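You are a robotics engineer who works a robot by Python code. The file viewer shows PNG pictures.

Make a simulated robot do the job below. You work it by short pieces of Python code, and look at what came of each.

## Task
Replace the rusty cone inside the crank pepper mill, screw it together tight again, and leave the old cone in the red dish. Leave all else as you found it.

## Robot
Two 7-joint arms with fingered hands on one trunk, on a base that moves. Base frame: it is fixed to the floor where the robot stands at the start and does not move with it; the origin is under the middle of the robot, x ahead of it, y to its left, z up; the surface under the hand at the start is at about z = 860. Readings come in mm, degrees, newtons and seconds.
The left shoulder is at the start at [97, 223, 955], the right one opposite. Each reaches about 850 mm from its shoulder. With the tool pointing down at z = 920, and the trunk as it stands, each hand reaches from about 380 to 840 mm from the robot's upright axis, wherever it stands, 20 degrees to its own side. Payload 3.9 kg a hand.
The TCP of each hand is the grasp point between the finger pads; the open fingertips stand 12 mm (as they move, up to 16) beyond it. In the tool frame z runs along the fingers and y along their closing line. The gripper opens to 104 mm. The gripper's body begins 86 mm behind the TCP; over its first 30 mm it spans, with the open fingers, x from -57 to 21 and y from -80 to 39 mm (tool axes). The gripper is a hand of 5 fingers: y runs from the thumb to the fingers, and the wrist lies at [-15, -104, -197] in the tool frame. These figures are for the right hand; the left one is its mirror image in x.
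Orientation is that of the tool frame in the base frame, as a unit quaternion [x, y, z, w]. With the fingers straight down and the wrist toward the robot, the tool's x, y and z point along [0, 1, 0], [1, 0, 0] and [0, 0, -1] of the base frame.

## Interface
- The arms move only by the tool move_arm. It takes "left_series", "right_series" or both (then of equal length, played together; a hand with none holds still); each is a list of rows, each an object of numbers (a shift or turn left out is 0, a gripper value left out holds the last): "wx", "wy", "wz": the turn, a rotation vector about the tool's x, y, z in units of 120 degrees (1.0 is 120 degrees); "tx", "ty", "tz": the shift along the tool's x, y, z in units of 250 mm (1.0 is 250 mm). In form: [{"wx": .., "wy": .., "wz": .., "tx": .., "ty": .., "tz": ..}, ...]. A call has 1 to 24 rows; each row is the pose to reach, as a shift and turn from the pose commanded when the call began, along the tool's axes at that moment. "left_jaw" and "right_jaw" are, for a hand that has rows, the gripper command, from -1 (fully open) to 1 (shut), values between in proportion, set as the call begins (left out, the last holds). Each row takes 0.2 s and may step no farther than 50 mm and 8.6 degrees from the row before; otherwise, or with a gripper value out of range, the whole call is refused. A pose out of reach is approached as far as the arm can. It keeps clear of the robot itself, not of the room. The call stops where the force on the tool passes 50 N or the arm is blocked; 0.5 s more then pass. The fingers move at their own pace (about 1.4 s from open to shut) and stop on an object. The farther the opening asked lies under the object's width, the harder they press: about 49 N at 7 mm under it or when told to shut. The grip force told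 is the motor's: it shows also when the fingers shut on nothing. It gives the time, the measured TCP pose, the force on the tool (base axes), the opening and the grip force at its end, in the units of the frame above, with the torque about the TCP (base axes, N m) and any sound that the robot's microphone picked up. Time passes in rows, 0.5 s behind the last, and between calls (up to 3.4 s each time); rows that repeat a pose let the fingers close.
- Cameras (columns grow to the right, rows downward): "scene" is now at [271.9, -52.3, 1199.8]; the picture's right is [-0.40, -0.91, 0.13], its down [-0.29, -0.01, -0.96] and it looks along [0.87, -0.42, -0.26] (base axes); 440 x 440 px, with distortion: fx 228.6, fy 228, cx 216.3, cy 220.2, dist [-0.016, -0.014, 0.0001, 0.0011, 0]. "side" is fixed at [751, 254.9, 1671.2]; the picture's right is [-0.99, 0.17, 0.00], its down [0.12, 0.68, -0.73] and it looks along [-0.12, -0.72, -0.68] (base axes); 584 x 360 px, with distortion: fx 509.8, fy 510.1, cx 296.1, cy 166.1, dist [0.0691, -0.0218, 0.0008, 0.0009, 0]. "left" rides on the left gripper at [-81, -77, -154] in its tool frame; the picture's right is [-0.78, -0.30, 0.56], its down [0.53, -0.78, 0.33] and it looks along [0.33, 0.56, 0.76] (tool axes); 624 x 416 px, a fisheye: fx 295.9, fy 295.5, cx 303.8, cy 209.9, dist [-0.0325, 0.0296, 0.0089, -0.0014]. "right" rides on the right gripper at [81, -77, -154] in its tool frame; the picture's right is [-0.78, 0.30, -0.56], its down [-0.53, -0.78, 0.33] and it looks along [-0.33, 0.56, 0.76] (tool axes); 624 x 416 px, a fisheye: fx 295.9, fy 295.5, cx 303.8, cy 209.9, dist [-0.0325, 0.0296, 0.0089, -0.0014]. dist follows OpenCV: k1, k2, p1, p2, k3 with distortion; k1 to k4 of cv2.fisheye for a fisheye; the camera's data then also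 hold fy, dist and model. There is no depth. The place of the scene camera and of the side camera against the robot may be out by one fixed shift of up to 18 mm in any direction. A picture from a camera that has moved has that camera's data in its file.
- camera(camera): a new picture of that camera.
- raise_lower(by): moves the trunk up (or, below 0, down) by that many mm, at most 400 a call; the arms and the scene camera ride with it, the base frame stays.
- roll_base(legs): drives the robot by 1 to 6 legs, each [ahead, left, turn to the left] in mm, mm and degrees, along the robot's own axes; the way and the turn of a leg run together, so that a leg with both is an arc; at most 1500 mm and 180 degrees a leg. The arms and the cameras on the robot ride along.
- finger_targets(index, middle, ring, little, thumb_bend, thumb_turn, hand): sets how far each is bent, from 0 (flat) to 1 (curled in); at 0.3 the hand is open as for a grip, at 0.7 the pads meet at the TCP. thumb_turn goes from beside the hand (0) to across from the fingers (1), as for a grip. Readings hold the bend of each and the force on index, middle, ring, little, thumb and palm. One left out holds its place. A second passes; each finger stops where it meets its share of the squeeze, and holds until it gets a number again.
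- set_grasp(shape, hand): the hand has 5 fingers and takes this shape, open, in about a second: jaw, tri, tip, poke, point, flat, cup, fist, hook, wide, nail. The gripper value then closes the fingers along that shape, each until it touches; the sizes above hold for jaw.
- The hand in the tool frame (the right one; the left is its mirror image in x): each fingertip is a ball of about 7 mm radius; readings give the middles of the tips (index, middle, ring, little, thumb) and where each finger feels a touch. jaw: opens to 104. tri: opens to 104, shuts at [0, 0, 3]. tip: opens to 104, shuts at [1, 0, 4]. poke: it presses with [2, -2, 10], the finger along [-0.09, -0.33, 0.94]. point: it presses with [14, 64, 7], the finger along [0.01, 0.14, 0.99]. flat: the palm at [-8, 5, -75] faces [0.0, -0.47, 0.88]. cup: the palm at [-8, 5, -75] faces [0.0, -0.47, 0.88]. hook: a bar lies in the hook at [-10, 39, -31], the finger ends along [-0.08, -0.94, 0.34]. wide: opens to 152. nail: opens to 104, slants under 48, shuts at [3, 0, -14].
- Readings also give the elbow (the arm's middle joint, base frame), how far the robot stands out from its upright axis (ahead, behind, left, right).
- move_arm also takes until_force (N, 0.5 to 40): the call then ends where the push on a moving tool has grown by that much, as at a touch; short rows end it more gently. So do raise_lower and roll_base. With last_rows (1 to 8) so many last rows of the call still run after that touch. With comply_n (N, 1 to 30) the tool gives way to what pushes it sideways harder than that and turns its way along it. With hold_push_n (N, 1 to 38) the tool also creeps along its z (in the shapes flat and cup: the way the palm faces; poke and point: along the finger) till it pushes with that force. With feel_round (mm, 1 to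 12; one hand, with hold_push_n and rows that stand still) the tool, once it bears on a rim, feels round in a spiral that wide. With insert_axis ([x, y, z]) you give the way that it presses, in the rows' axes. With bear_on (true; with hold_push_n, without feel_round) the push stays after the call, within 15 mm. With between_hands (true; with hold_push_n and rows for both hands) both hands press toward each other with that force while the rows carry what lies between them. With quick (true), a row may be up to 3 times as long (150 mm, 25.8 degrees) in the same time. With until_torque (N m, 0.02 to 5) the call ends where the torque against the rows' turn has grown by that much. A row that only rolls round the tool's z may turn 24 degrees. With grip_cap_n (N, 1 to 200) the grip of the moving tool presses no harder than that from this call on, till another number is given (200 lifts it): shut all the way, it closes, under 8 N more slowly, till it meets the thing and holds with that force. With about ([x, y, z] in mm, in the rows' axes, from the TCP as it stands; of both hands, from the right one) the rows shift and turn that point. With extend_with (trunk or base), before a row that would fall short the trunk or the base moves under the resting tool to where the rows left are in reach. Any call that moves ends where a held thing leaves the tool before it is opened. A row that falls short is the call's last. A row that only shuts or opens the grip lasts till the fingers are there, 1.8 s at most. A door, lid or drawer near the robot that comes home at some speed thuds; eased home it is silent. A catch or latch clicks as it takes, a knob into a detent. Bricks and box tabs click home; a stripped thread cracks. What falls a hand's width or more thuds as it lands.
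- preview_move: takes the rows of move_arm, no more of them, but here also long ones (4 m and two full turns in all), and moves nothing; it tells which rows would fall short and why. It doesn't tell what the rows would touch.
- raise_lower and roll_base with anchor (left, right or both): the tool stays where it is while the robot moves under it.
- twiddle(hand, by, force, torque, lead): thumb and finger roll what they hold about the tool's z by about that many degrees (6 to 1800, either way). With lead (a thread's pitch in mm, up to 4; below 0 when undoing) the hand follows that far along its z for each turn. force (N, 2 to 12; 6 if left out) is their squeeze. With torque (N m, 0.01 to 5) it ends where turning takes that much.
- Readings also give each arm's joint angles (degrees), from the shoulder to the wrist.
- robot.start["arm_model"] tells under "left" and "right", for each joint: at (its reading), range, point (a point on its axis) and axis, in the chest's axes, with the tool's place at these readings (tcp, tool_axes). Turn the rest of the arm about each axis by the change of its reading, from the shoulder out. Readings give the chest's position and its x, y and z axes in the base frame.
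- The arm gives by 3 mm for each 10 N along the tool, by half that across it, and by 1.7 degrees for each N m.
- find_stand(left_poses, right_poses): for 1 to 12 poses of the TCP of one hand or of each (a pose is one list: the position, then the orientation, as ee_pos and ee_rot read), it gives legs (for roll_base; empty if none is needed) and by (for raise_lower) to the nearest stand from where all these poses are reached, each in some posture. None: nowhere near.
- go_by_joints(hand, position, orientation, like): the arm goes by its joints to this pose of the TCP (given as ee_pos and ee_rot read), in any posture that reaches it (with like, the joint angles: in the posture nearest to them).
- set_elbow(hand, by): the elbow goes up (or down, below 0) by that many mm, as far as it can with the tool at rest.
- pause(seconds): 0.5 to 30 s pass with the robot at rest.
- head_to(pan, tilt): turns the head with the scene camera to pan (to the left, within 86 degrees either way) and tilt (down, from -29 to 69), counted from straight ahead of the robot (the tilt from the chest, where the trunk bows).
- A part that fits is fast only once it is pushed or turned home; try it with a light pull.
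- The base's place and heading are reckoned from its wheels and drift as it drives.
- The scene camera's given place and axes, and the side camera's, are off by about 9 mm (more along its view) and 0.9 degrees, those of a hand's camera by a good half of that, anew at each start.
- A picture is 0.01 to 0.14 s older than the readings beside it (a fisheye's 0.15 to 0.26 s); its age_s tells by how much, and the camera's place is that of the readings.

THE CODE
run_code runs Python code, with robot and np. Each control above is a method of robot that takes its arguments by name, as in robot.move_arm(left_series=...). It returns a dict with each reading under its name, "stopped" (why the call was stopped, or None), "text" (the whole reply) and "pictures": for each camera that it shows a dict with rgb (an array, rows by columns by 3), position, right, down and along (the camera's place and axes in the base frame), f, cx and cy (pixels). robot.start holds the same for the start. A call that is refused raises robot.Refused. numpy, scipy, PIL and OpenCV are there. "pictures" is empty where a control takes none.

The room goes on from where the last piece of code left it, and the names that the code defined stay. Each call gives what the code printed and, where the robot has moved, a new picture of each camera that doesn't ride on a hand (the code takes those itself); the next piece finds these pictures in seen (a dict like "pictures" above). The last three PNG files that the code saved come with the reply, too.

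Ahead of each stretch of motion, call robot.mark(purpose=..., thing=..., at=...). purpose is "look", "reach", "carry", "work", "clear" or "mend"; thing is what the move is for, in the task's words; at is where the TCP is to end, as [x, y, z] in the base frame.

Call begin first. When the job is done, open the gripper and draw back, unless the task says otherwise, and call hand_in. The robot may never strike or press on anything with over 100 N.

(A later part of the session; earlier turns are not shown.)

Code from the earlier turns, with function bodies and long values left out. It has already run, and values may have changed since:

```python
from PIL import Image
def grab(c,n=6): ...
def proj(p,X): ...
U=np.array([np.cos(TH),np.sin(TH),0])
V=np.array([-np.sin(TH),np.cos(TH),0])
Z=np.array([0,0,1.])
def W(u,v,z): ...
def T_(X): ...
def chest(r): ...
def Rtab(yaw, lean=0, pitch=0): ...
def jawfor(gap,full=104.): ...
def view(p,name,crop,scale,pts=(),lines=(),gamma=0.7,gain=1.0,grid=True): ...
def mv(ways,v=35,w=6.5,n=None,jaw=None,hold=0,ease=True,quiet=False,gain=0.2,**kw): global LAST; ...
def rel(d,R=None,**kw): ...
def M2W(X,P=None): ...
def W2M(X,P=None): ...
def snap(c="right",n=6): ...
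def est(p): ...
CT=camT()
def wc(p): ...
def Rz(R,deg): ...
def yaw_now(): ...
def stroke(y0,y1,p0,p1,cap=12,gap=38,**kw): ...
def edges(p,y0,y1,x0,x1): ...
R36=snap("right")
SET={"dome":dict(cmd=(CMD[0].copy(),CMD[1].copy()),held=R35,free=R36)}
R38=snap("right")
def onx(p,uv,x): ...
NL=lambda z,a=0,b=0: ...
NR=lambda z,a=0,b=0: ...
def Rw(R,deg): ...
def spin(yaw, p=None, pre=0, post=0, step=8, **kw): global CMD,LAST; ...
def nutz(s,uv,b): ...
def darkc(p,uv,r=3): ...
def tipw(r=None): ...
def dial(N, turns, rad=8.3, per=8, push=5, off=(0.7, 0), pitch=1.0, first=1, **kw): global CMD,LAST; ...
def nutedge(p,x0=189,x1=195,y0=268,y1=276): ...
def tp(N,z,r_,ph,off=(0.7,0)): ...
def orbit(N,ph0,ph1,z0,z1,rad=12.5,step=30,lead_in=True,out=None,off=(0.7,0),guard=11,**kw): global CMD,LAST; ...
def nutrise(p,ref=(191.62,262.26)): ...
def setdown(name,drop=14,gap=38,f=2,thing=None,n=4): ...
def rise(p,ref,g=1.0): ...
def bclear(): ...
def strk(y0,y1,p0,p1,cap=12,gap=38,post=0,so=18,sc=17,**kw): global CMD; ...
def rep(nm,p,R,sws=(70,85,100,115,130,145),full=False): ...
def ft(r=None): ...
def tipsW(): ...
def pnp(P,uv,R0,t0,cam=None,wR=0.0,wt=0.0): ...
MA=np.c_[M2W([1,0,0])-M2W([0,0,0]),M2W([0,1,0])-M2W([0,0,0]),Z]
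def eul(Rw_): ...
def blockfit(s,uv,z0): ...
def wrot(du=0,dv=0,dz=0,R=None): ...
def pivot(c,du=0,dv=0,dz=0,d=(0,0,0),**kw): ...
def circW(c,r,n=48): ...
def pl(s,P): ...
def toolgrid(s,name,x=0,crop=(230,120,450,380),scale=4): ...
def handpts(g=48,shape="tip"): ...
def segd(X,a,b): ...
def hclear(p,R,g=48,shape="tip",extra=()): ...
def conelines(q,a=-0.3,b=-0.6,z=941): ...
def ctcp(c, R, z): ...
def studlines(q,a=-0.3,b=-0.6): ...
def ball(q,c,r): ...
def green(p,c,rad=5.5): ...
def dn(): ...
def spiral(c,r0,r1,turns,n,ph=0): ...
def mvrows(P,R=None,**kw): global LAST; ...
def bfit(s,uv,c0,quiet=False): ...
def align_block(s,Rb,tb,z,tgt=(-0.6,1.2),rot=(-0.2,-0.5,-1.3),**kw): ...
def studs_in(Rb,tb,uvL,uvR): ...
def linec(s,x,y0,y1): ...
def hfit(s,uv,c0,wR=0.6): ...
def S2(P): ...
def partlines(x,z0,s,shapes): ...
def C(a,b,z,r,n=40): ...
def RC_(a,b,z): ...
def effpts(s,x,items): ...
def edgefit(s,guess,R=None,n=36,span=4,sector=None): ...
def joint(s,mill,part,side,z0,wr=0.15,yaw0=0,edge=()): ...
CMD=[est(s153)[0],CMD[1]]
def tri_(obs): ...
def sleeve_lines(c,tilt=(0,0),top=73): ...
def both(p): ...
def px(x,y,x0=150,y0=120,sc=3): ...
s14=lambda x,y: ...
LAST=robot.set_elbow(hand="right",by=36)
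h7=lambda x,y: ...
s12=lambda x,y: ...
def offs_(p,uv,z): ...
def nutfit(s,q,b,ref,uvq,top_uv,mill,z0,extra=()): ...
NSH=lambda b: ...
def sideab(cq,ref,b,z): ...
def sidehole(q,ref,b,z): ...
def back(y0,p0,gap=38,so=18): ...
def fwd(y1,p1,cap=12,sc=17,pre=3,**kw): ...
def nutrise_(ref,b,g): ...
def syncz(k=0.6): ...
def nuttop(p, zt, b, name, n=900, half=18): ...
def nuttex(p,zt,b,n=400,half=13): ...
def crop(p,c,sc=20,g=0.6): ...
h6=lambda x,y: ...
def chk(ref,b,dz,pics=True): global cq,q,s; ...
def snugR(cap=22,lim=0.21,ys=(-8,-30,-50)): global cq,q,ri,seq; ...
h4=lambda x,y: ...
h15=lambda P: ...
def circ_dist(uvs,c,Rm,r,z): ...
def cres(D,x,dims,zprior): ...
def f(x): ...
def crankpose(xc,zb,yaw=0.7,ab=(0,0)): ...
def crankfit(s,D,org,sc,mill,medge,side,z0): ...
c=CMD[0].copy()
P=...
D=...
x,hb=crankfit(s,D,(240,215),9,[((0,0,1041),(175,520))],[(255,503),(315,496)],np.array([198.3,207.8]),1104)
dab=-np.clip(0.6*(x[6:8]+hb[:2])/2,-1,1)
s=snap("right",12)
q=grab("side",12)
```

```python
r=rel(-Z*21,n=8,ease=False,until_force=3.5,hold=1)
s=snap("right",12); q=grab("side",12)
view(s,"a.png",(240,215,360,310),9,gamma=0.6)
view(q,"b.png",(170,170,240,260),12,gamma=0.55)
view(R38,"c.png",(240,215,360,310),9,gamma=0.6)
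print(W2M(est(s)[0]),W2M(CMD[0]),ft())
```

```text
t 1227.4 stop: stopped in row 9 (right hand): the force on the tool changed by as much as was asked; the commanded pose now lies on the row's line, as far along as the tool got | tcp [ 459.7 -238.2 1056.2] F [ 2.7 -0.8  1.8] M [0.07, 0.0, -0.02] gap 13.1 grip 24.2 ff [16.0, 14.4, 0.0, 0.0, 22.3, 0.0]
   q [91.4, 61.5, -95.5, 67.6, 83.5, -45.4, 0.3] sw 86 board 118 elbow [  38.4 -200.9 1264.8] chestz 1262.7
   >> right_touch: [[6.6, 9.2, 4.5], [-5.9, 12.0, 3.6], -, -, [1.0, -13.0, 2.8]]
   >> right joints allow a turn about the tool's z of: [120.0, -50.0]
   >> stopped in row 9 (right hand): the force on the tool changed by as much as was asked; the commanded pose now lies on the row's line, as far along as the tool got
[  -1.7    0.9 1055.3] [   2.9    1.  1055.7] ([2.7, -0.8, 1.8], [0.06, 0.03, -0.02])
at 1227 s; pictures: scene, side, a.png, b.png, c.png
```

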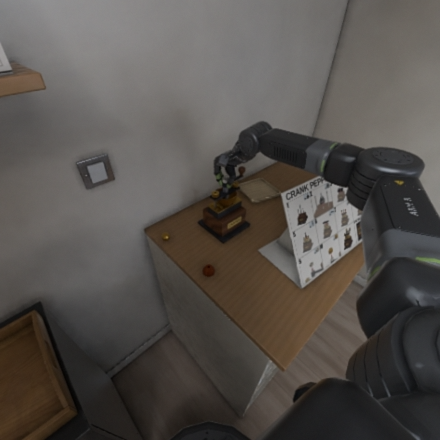

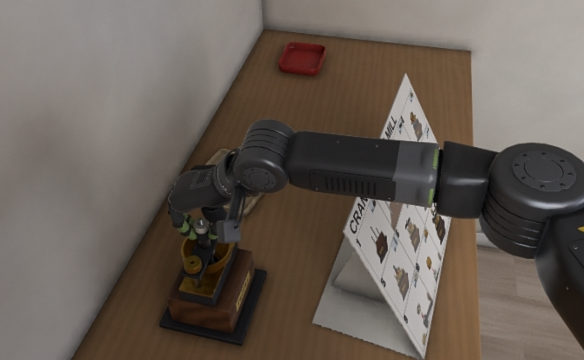

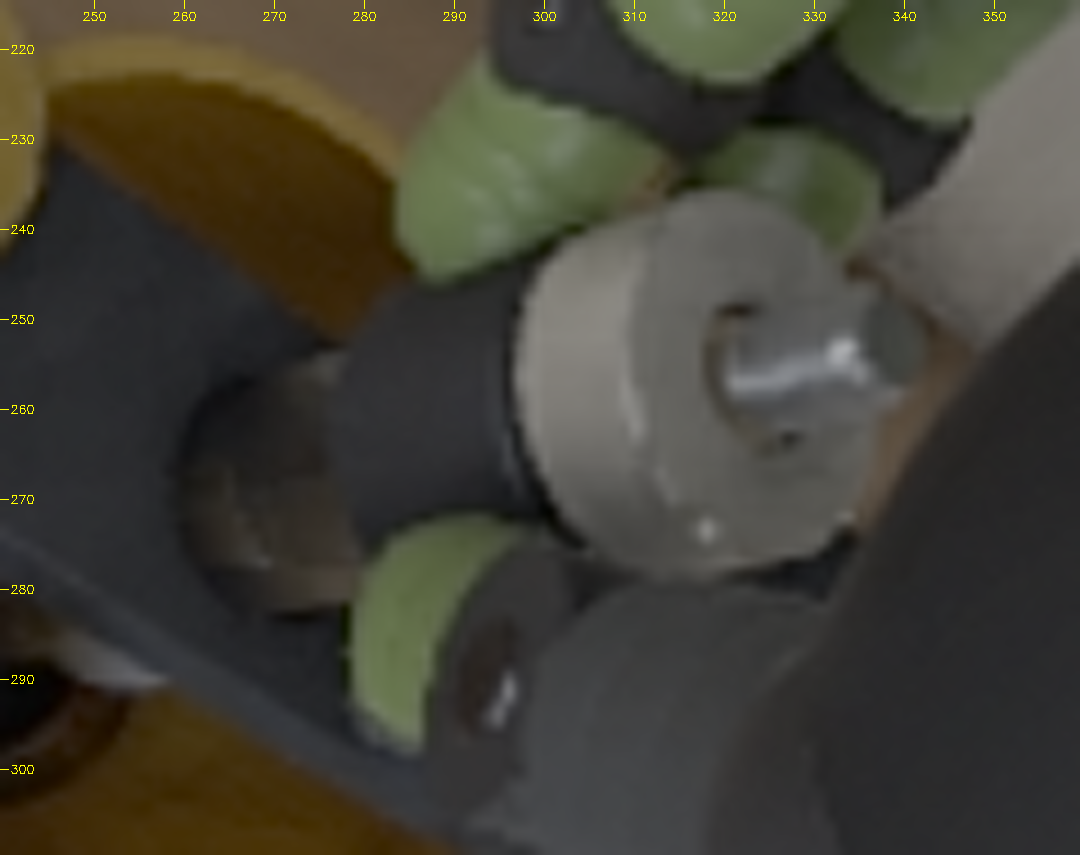

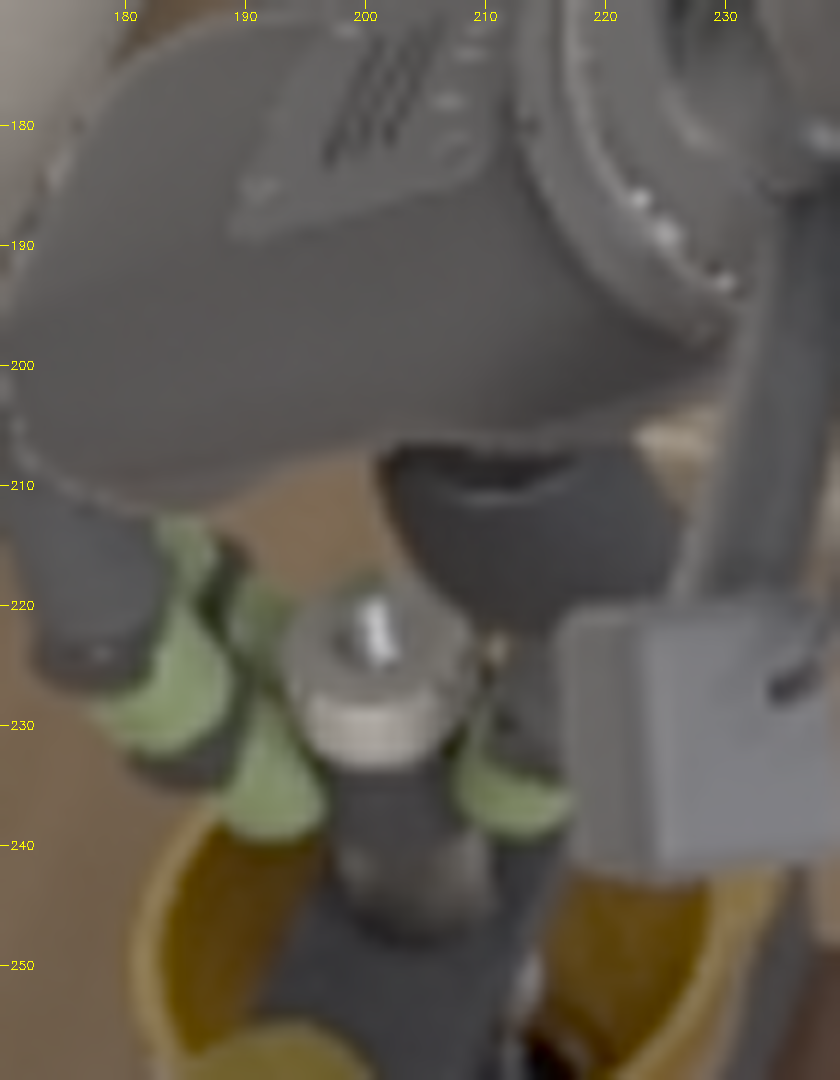

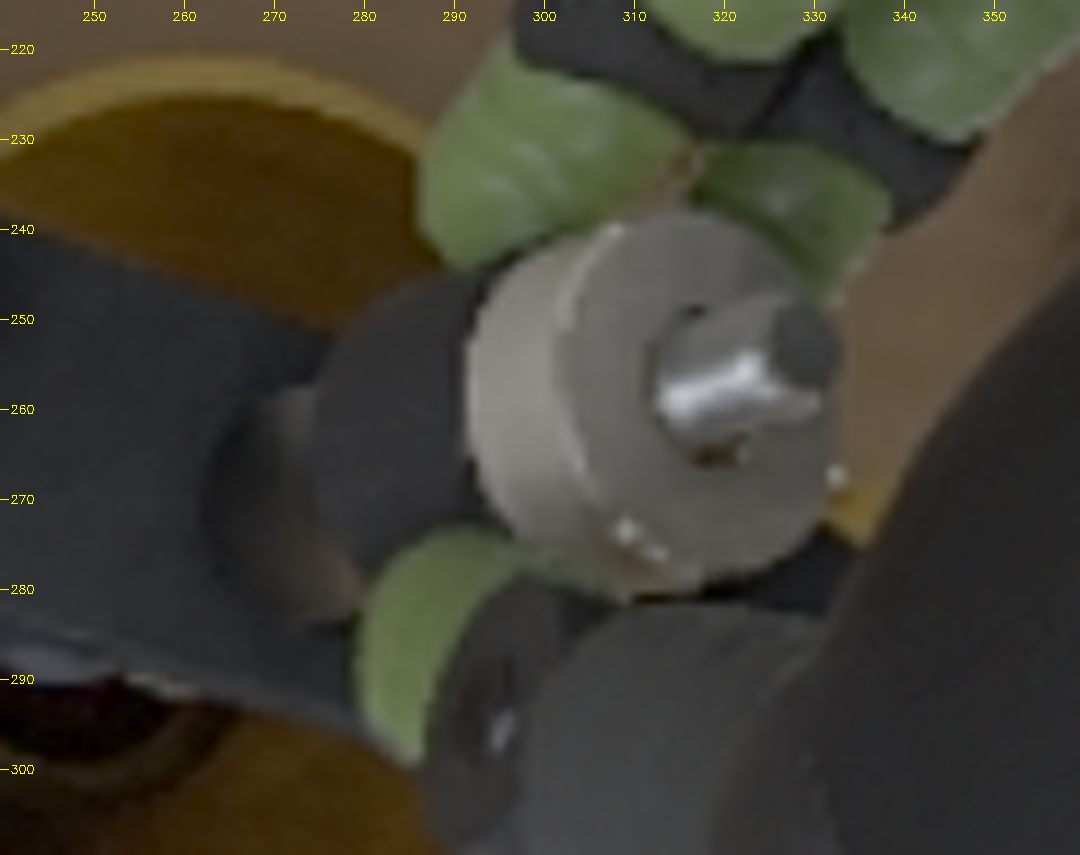

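```python
robot.mark(purpose="clear",thing="crank with washer",at=M2W([0,0,1110]).tolist())
r=mv([(CMD[0],None)],n=1,ease=False,hold=3,jaw=jawfor(44),gain=0)
s=snap("right",8); print(W2M(est(s)[0]),W2M(CMD[0]))
view(s,"a.png",(200,170,420,360),5,gamma=0.6)
k='dome'; print(SET[k].keys(),T_(SET[k]['cmd'][0]))
for kk in SET[k]:
    if kk!='cmd': print(kk,T_(est(SET[k][kk])[0]),SET[k][kk]['tips'].tolist())
ks=['R17','R18','R19','R20','R21','R22','R23','R24','R25','R26','R27','R28','R29','R30','R31','R32','R33','R34','R35','R36']
for k in ks:
    try:
        p=globals()[k]; p_,R_=est(p); y=R_[:,1]; print(k,round(p['t']),W2M(p_),'yaw %.0f'%np.degrees(np.arctan2(y@V,y@U)),'lean %.1f'%np.degrees(np.arcsin(R_[2,0])),p['tips'][[0,1,4]].tolist())
    except Exception as e: print(k,'-')
Image.fromarray(np.vstack([np.hstack([crop(globals()[k],(230,190,380,330),3,0.6) for k in kk]) for kk in (('R21','R28','R30'),('R32','R33','R34'),('R35','R36','R31'))])).save("b.png")
```

```text
t 1229.3 stop: None | tcp [ 461.  -237.9 1055.8] F [-0.1  0.7  0.9] M [0.0, 0.02, 0.01] gap 44.4 grip 0.0 ff [0.0, 0.0, 0.0, 0.1, 0.1, 0.0]
   q [91.2, 61.4, -95.5, 67.5, 83.4, -45.2, 0.2] sw 86 board 117 elbow [  40.3 -202.5 1266.5] chestz 1263.4
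   >> right joints allow a turn about the tool's z of: [120.0, -50.0]
[  -1.3    0.6 1055. ] [   2.9    1.  1055.7]
dict_keys(['cmd', 'held', 'free']) [550.  -27.  871.9]
held [548.2 -27.1 872.2] [[8.3, 18.0, 3.9], [-9.6, 16.7, 3.5], [-25.3, -5.0, -65.2], [-36.5, -5.5, -70.5], [-0.3, -18.5, 3.2]]
free [547.8 -27.3 871.7] [[9.1, 28.7, 3.3], [-9.1, 30.4, 3.3], [-24.8, -6.9, -56.2], [-35.9, -8.1, -61.7], [0.0, -30.1, 2.4]]
R17 125 [  -2.8    6.4 1086.8] yaw -30 lean 0.2 [[0.3, 29.4, 4.0], [-8.7, -3.9, -46.7], [0.8, -30.2, 3.2]]
R18 126 [  -0.3    2.1 1085.4] yaw -30 lean 0.2 [[0.3, 29.4, 4.0], [-8.7, -3.9, -46.7], [0.8, -30.2, 3.2]]
R19 129 [  -1.2    2.9 1082.8] yaw -30 lean 0.2 [[1.4, 19.2, 4.7], [-8.1, -3.3, -55.5], [1.3, -16.8, 3.4]]
R20 133 [  -0.1    8.1 1082.1] yaw -2 lean 0.6 [[1.0, 16.0, 2.9], [-8.0, -2.0, -59.4], [3.2, -16.0, 2.2]]
R21 136 [   0.4    7.4 1082.7] yaw -2 lean 0.0 [[0.1, 27.4, 4.2], [-9.2, -4.3, -48.1], [0.6, -28.3, 3.0]]
R22 139 [  -1.5    3.8 1083.1] yaw -45 lean 0.4 [[8.5, 28.0, 3.8], [-8.8, 28.3, 4.1], [0.1, -29.1, 3.6]]
R23 144 [  -0.1    9.8 1082.8] yaw -21 lean 0.3 [[4.8, -4.8, -5.6], [-9.0, 23.3, 3.7], [-3.7, -12.7, 1.1]]
R24 147 [  -1.4    4.4 1082. ] yaw -30 lean 0.1 [[-0.4, 27.2, 3.7], [-8.7, -3.9, -46.8], [-0.3, -28.7, 2.8]]
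R25 148 [  -0.8    1.9 1083.5] yaw -30 lean 0.2 [[-0.4, 27.2, 3.7], [-8.7, -3.9, -46.8], [-0.3, -28.7, 2.8]]
R26 176 [  -4.6   15.6 1082.3] yaw 12 lean 0.3 [[0.9, 11.4, 3.2], [-8.2, -4.0, -52.1], [4.0, 0.9, 0.3]]
R27 178 [ -25.5   13.3 1114. ] yaw -26 lean -0.2 [[-0.1, 27.5, 3.6], [-9.4, -4.3, -46.8], [0.0, -27.9, 3.4]]
R28 184 [ -27.3   15.3 1103.6] yaw -25 lean -0.2 [[-0.1, 27.5, 3.6], [-9.4, -4.3, -46.8], [0.0, -27.9, 3.4]]
R29 188 [  -2.5   -0.2 1078.2] yaw -85 lean -0.0 [[8.9, 27.9, 3.6], [-8.8, 27.7, 4.2], [-0.3, -28.6, 3.7]]
R30 195 [  -0.9   -1.3 1079.4] yaw 15 lean -0.1 [[10.2, 16.8, 4.3], [-7.5, 16.5, 3.7], [0.3, -19.0, 3.1]]
R31 283 [  -0.6   -1.  1085.4] yaw 20 lean 0.0 [[8.7, 18.9, 3.6], [-7.1, 16.9, 3.7], [-0.4, -18.4, 3.2]]
R32 283 [  -0.6   -1.  1085.4] yaw 20 lean 0.0 [[8.7, 18.9, 3.6], [-7.1, 16.9, 3.7], [-0.4, -18.4, 3.2]]
R33 285 [  -1.4   -0.8 1104.4] yaw 20 lean -0.0 [[8.7, 18.9, 3.6], [-7.1, 16.9, 3.7], [-0.4, -18.4, 3.2]]
R34 288 [ 89.  211.9 879.4] yaw 0 lean 0.0 [[9.5, 17.8, 3.6], [-9.6, 16.7, 2.7], [1.1, -18.6, 3.1]]
R35 289 [ 89.  210.1 872.2] yaw 0 lean 0.0 [[8.3, 18.0, 3.9], [-9.6, 16.7, 3.5], [-0.3, -18.5, 3.2]]
R36 292 [ 88.6 209.8 871.7] yaw 0 lean 0.1 [[9.1, 28.7, 3.3], [-9.1, 30.4, 3.3], [0.0, -30.1, 2.4]]
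at 1229 s; pictures: scene, side, a.png, b.png
```

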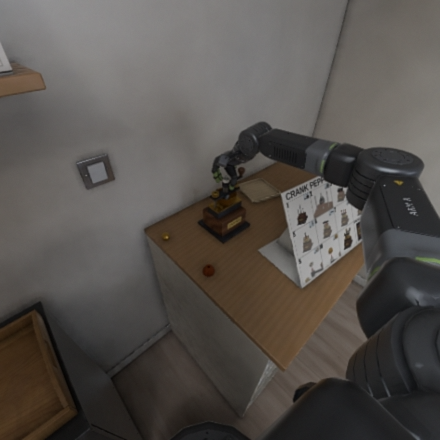

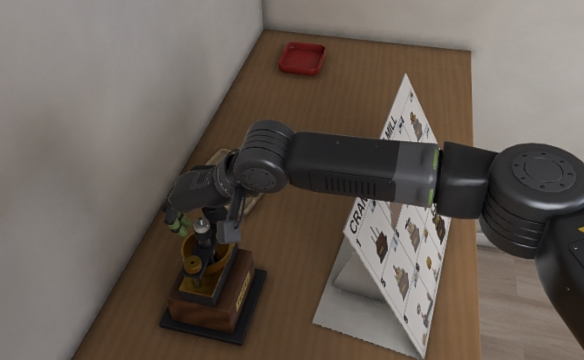

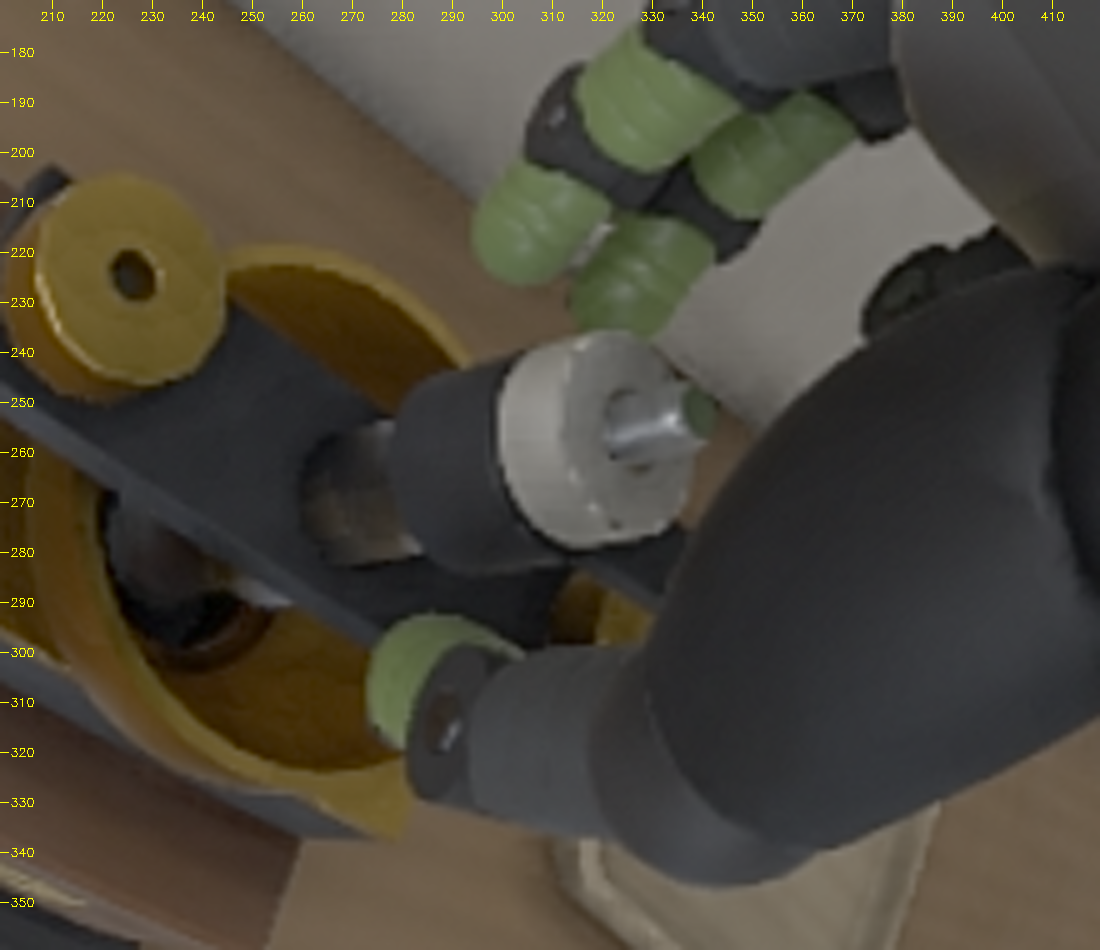

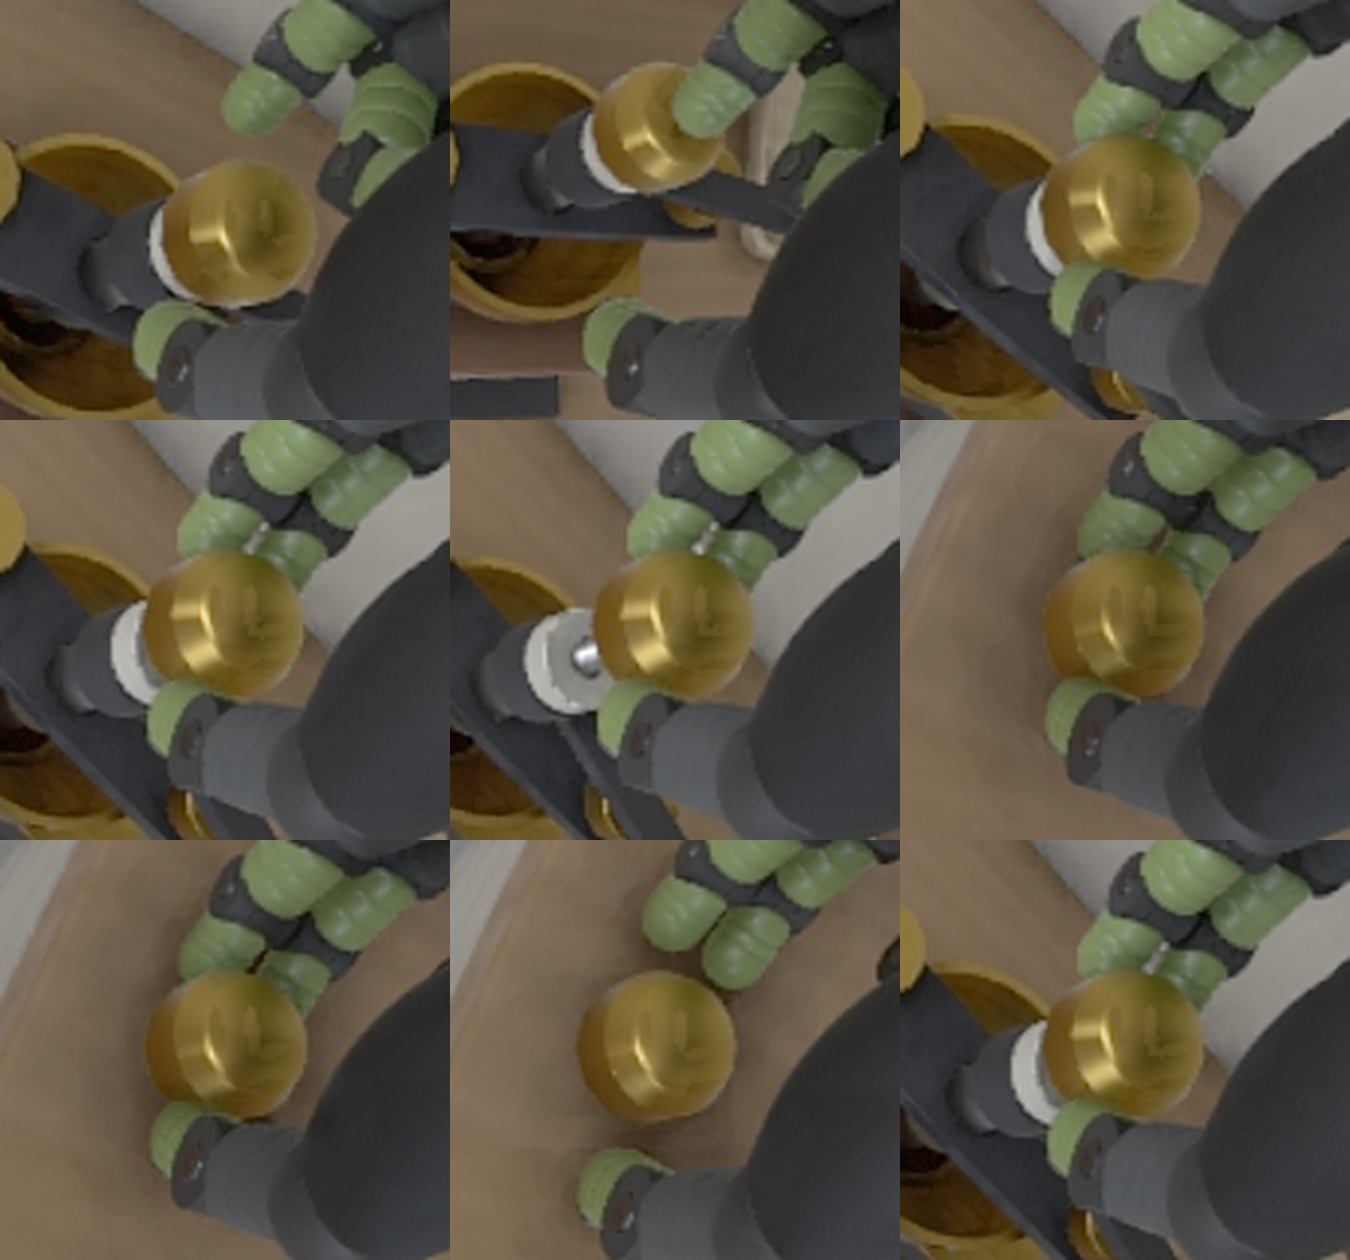

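```python
p=R36; p_,R_=est(p)
def tl(p,c,zs,rs):
    p_,R_=est(p); t=np.linspace(0,2*np.pi,60); return [proj(CT,(np.array([W(c[0]+r*np.cos(a),c[1]+r*np.sin(a),859.5+z) for a in t])-p_)@R_) for z,r in zip(zs,rs)]
view(p,"a.png",(262,222,337,294),14,gamma=0.6,lines=tl(p,(547.9,-27.0),(0,10,19),(14.3,14.3,10.5)))
view(p,"b.png",(262,222,337,294),14,gamma=0.6)
view(SET['crank']['free'],"c.png",(200,188,275,260),14,gamma=0.6)
```

```text
at 1229 s; pictures: a.png, b.png, c.png
```

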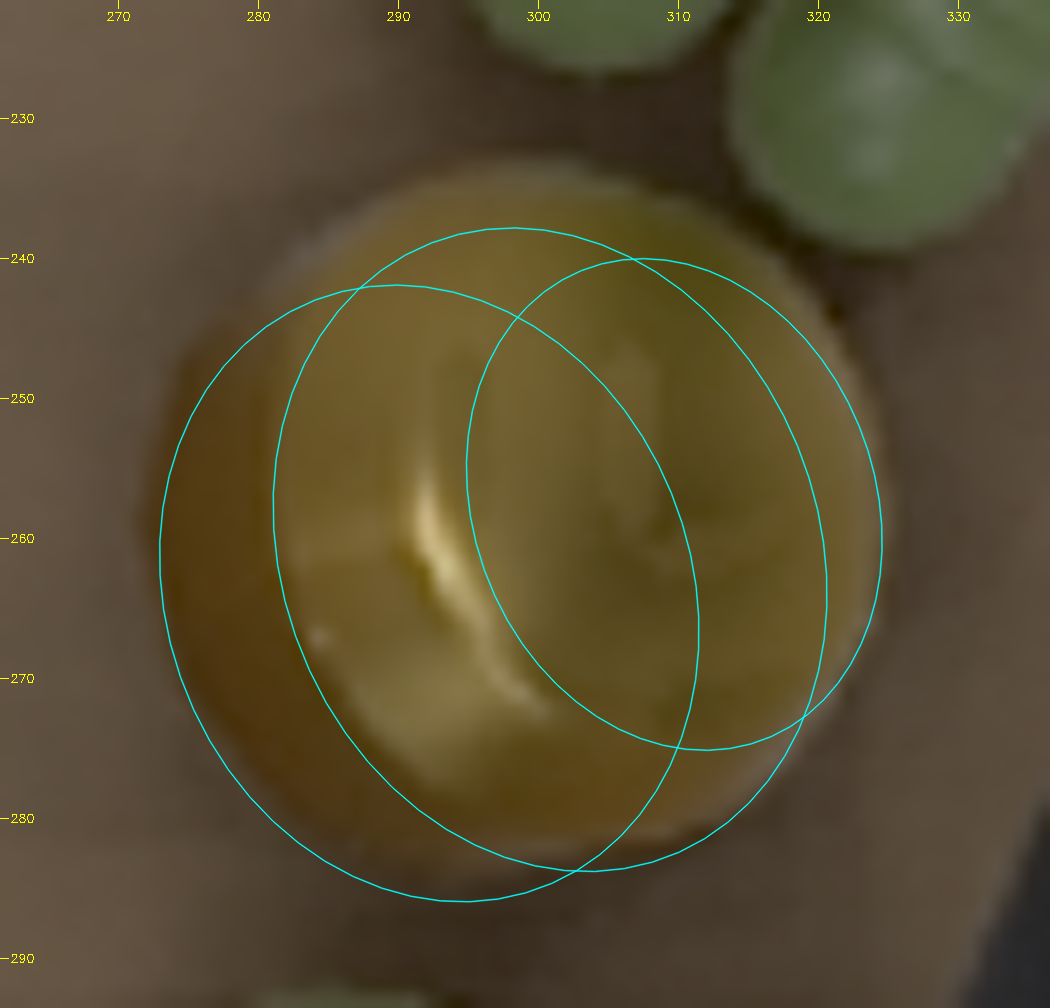

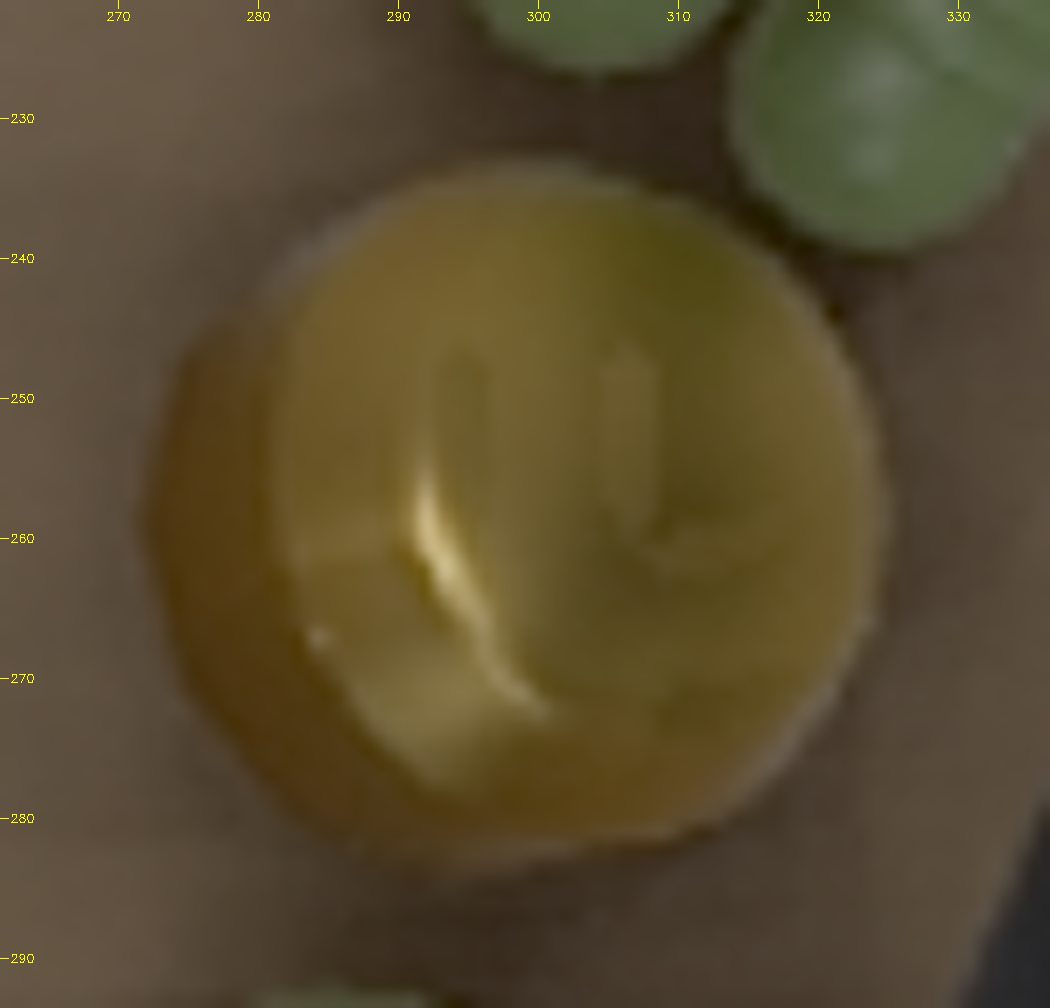

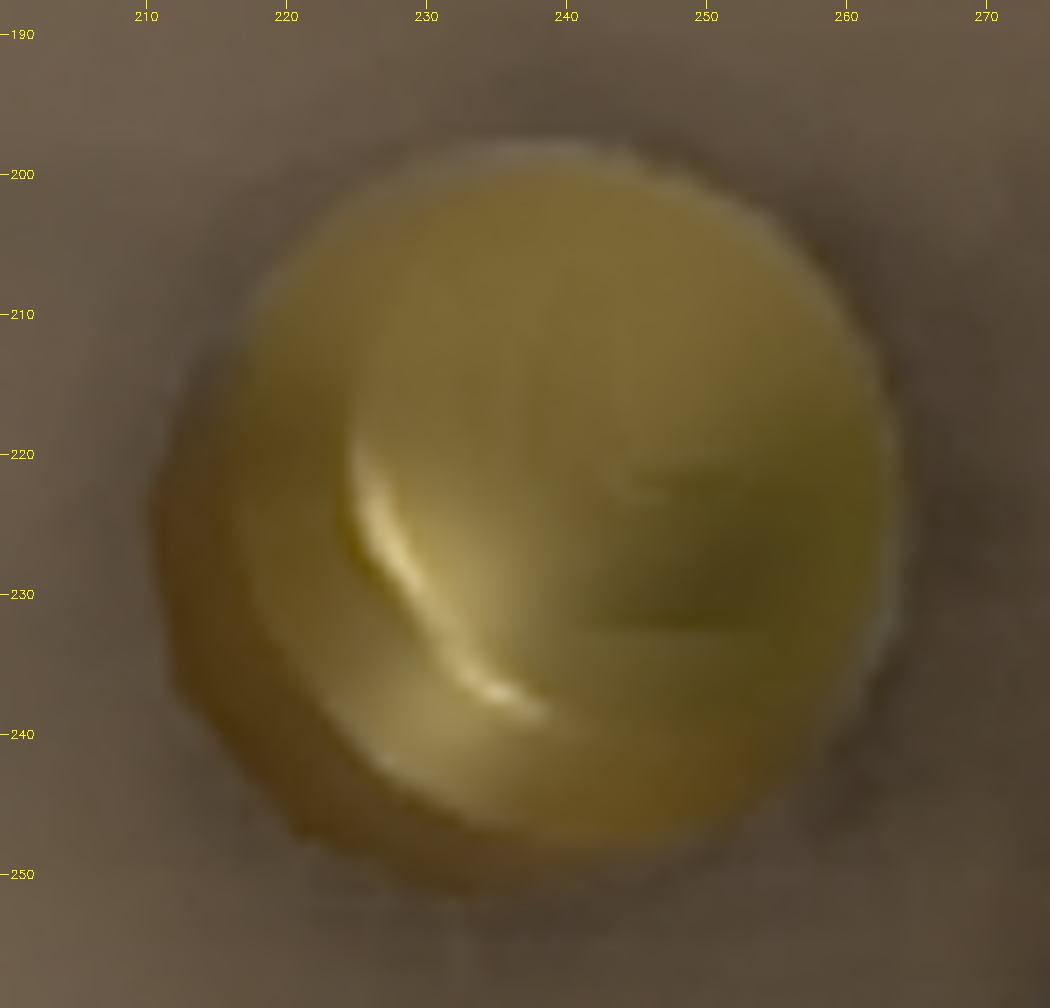

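```python
CMD[0]=0.7*est(s)[0]+0.3*CMD[0]
pd=W(549.3,-26.2,871.7); Rd=Rtab(0)
cp,cR=chest(LAST); rep("dome",pd,Rd,sws=(80,90,100,110))
r=mv([(CMD[0]+Z*52+V*2,None)],v=26); assert r["stopped"] is None
robot.mark(purpose="reach",thing="dome nut",at=pd.tolist())
r=mv([(W(490,-150,1112),Rtab(0,-5)),(W(535,-50,1050),Rtab(0,-1)),(W(548,-26,960),Rd),(pd+Z*24,Rd)],v=40,hold=2,jaw=jawfor(46))
s=snap("right",8); q=grab("side",12)
view(s,"a.png",(220,190,380,330),7,gamma=0.6,lines=tl(s,(549.5,-26.0),(0,10,19),(15,15,11)))
view(q,"b.png",(165,160,255,290),8,gamma=0.55)
print(T_(est(s)[0]),T_(CMD[0]))
```

```text
dome           596  | 153/ 43(j4) | 152/ 43(j4) | 153/ 43(j4) | 157/ 43(j4) 
t 1230.6 stop: None | tcp [ 461.3 -234.4 1107.1] F [ 0.2 -0.  -0.4] M [-0.02, 0.0, 0.01] gap 44.4 grip 0.1 ff [0.1, 0.0, 0.0, 0.0, 0.0, 0.0]
   q [96.0, 61.4, -92.8, 68.0, 83.3, -52.4, -0.4] sw 91 board 158 elbow [  38.8 -202.4 1282.8] chestz 1263.4
   >> right joints allow a turn about the tool's z of: [120.0, -50.0]
t 1233.8 stop: None | tcp [548.5 -25.8 896. ] F [ 0.3 -0.9  0.6] M [0.02, 0.03, -0.03] gap 45.5 grip 0.1 ff [0.0, 0.0, 0.0, 0.0, 0.0, 0.0]
   q [76.0, 31.7, -96.9, 51.3, 74.5, -35.8, 23.6] sw 82 board 147 elbow [ 157.7  -91.  1192.1] chestz 1262.6
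   >> right joints allow a turn about the tool's z of: [70.0, 0.0]
[548.3 -25.5 896.1] [549.1 -26.1 895.8]
at 1234 s; pictures: scene, side, a.png, b.png
```

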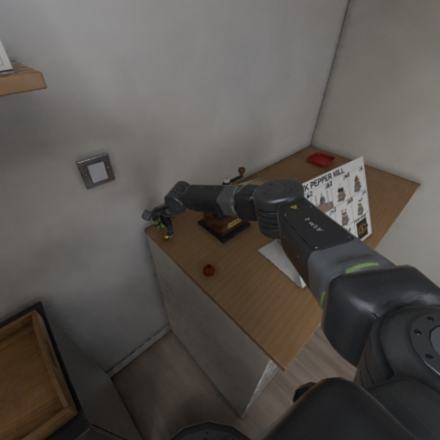

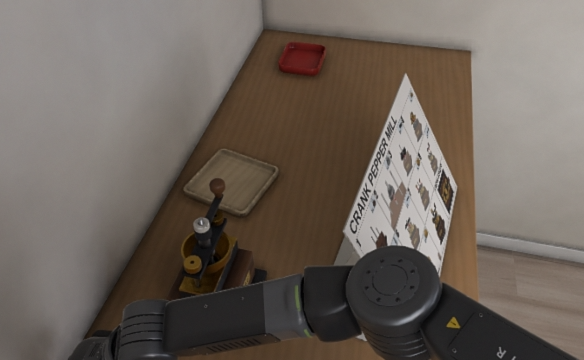

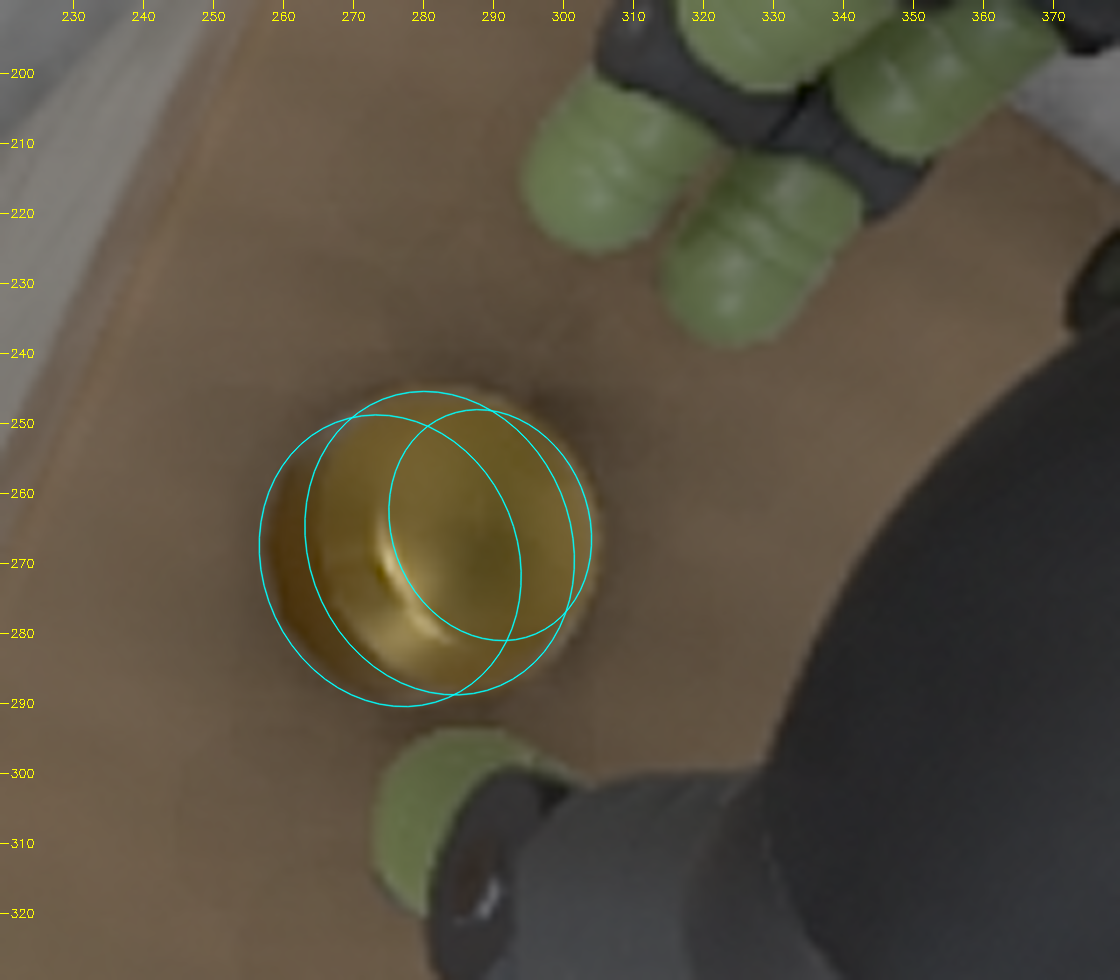

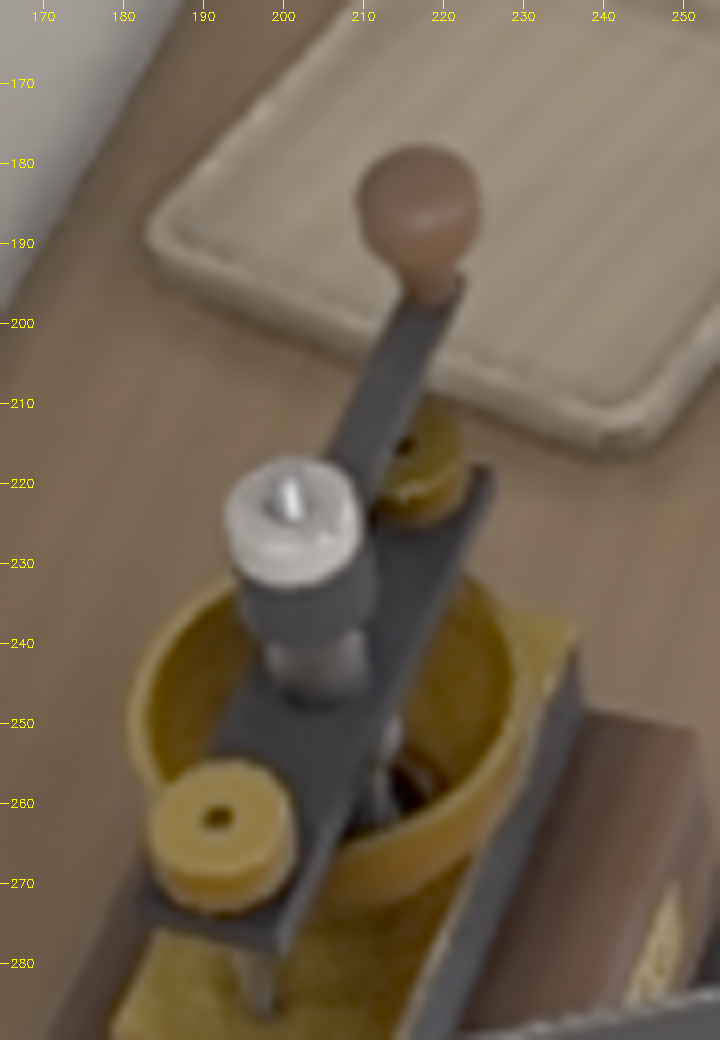

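```python
r=mv([(W(549.6,-26.3,879),None)],n=3,ease=False,gain=0,quiet=True)
r=rel(-Z*9.5,n=4,ease=False,until_force=2.0,hold=0)
s=snap("right",8)
view(s,"a.png",(220,190,380,330),7,gamma=0.6,lines=tl(s,T_(est(s)[0])[:2],(0,10,19),(15,15,11)))
print(T_(est(s)[0]),T_(CMD[0]))
```

```text
t 1236.3 stop: stopped in row 4 (right hand): the force on the tool changed by as much as was asked; the commanded pose now lies on the row's line, as far along as the tool got | tcp [551.6 -27.6 872.7] F [ 0.6 -0.7  0.3] M [0.01, 0.0, 0.01] gap 46.4 grip 0.1 ff [0.0, 0.4, 0.1, 0.1, 0.5, 0.0]
   q [73.7, 29.2, -97.7, 46.3, 76.9, -32.8, 20.8] sw 81 board 153 elbow [ 160.9  -76.7 1181.2] chestz 1265.4
   >> right_touch: [-, [-12.5, 27.3, 11.9], -, -, [2.5, -34.9, 11.5]]
   >> right joints allow a turn about the tool's z of: [60.0, 0.0]
   >> stopped in row 4 (right hand): the force on the tool changed by as much as was asked; the commanded pose now lies on the row's line, as far along as the tool got
[551.2 -26.7 872.4] [549.6 -26.3 872.7]
at 1236 s; pictures: scene, side, a.png
```

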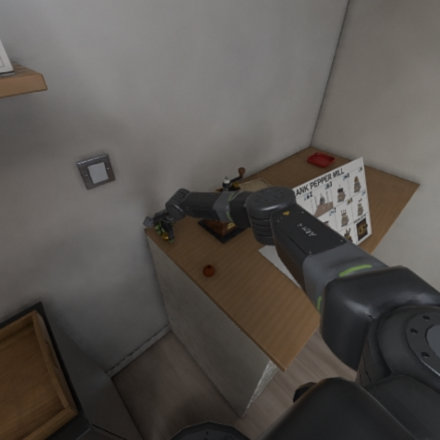

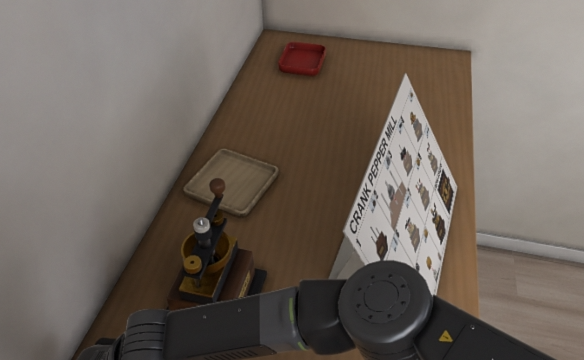

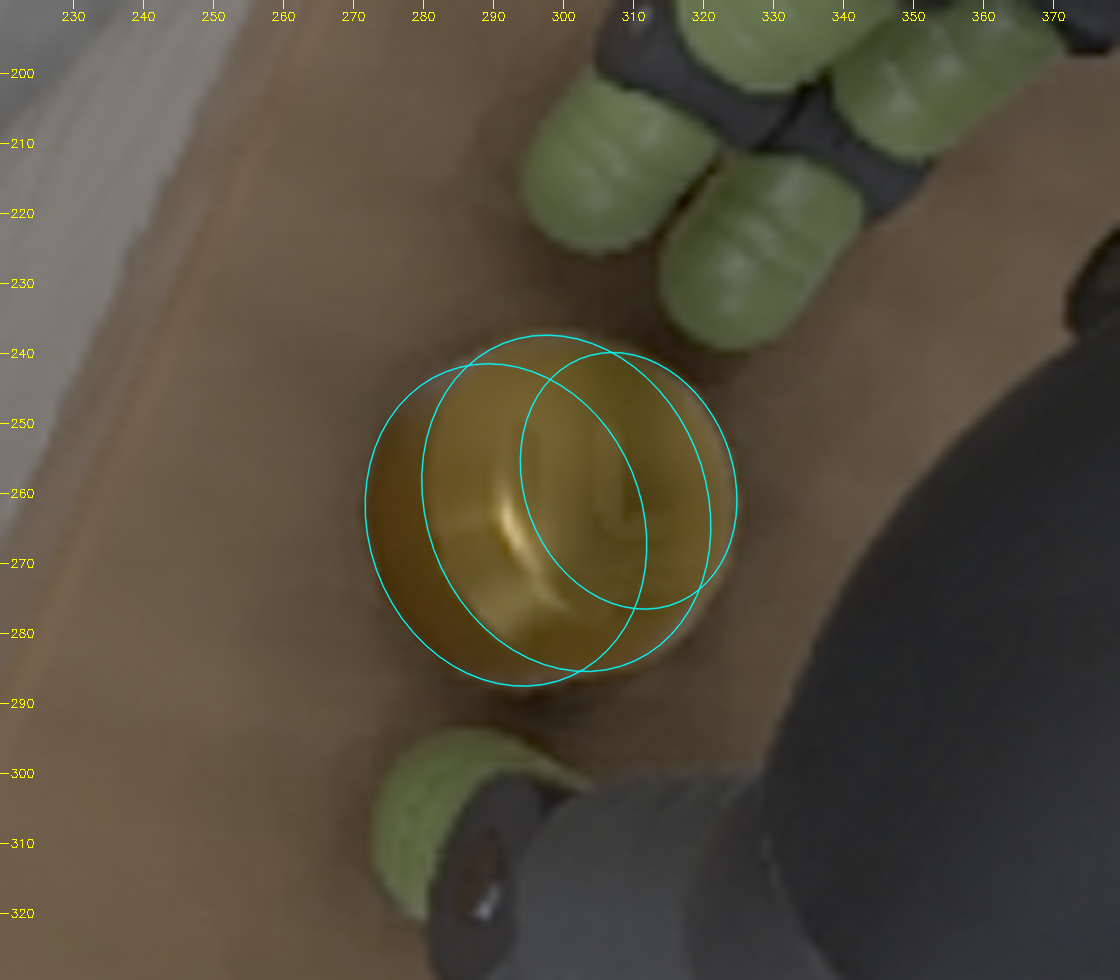

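```python
r=mv([(CMD[0],None)],n=1,ease=False,hold=7,jaw=1,grip_cap_n=11,hold_push_n=1.5,gain=0)
print(LAST["right_fingertips"])
sD=snap("right",8); print(T_(est(sD)[0]))
robot.mark(purpose="carry",thing="dome nut",at=M2W([0,0,1087]).tolist())
r=rel(Z*14,n=4,ease=True,hold=1)
s=snap("right",8)
view(sD,"b.png",(220,190,380,330),7,gamma=0.6)
view(s,"a.png",(220,190,380,330),7,gamma=0.6)
```

```text
t 1238.6 stop: None | tcp [551.2 -27.6 872.9] F [-1.3 -1.2  0.5] M [-0.01, 0.04, -0.01] gap 22.4 grip 10.9 ff [4.4, 5.0, 0.0, 0.1, 10.7, 0.0]
   q [73.7, 29.3, -97.7, 46.5, 76.7, -32.8, 21.0] sw 81 board 153 elbow [ 163.6  -78.1 1177.6] chestz 1265.4
   >> right_touch: [[6.8, 12.7, 2.8], [-7.3, 10.1, 3.9], -, -, [0.9, -16.5, 3.3]]
   >> right joints allow a turn about the tool's z of: [60.0, 0.0]
[[8.0, 16.3, 3.7], [-8.7, 14.2, 4.3], [-25.0, -6.9, -62.7], [-36.8, -7.9, -67.7], [-0.2, -20.4, 3.5]]
[550.9 -26.6 872.6]
t 1239.8 stop: None | tcp [549.8 -25.9 886.3] F [ 0.3  0.2 -1.5] M [0.01, 0.01, -0.01] gap 22.3 grip 11.5 ff [4.6, 5.2, 0.1, 0.1, 9.8, 0.0]
   q [75.2, 30.7, -97.6, 49.3, 75.6, -34.4, 22.7] sw 81 board 149 elbow [ 159.5  -85.5 1191.3] chestz 1265.4
   >> right_touch: [[7.4, 12.7, 3.4], [-6.5, 10.3, 4.0], -, -, [0.5, -15.9, 2.7]]
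   >> right joints allow a turn about the tool's z of: [70.0, 0.0]
at 1240 s; pictures: scene, side, b.png, a.png
```

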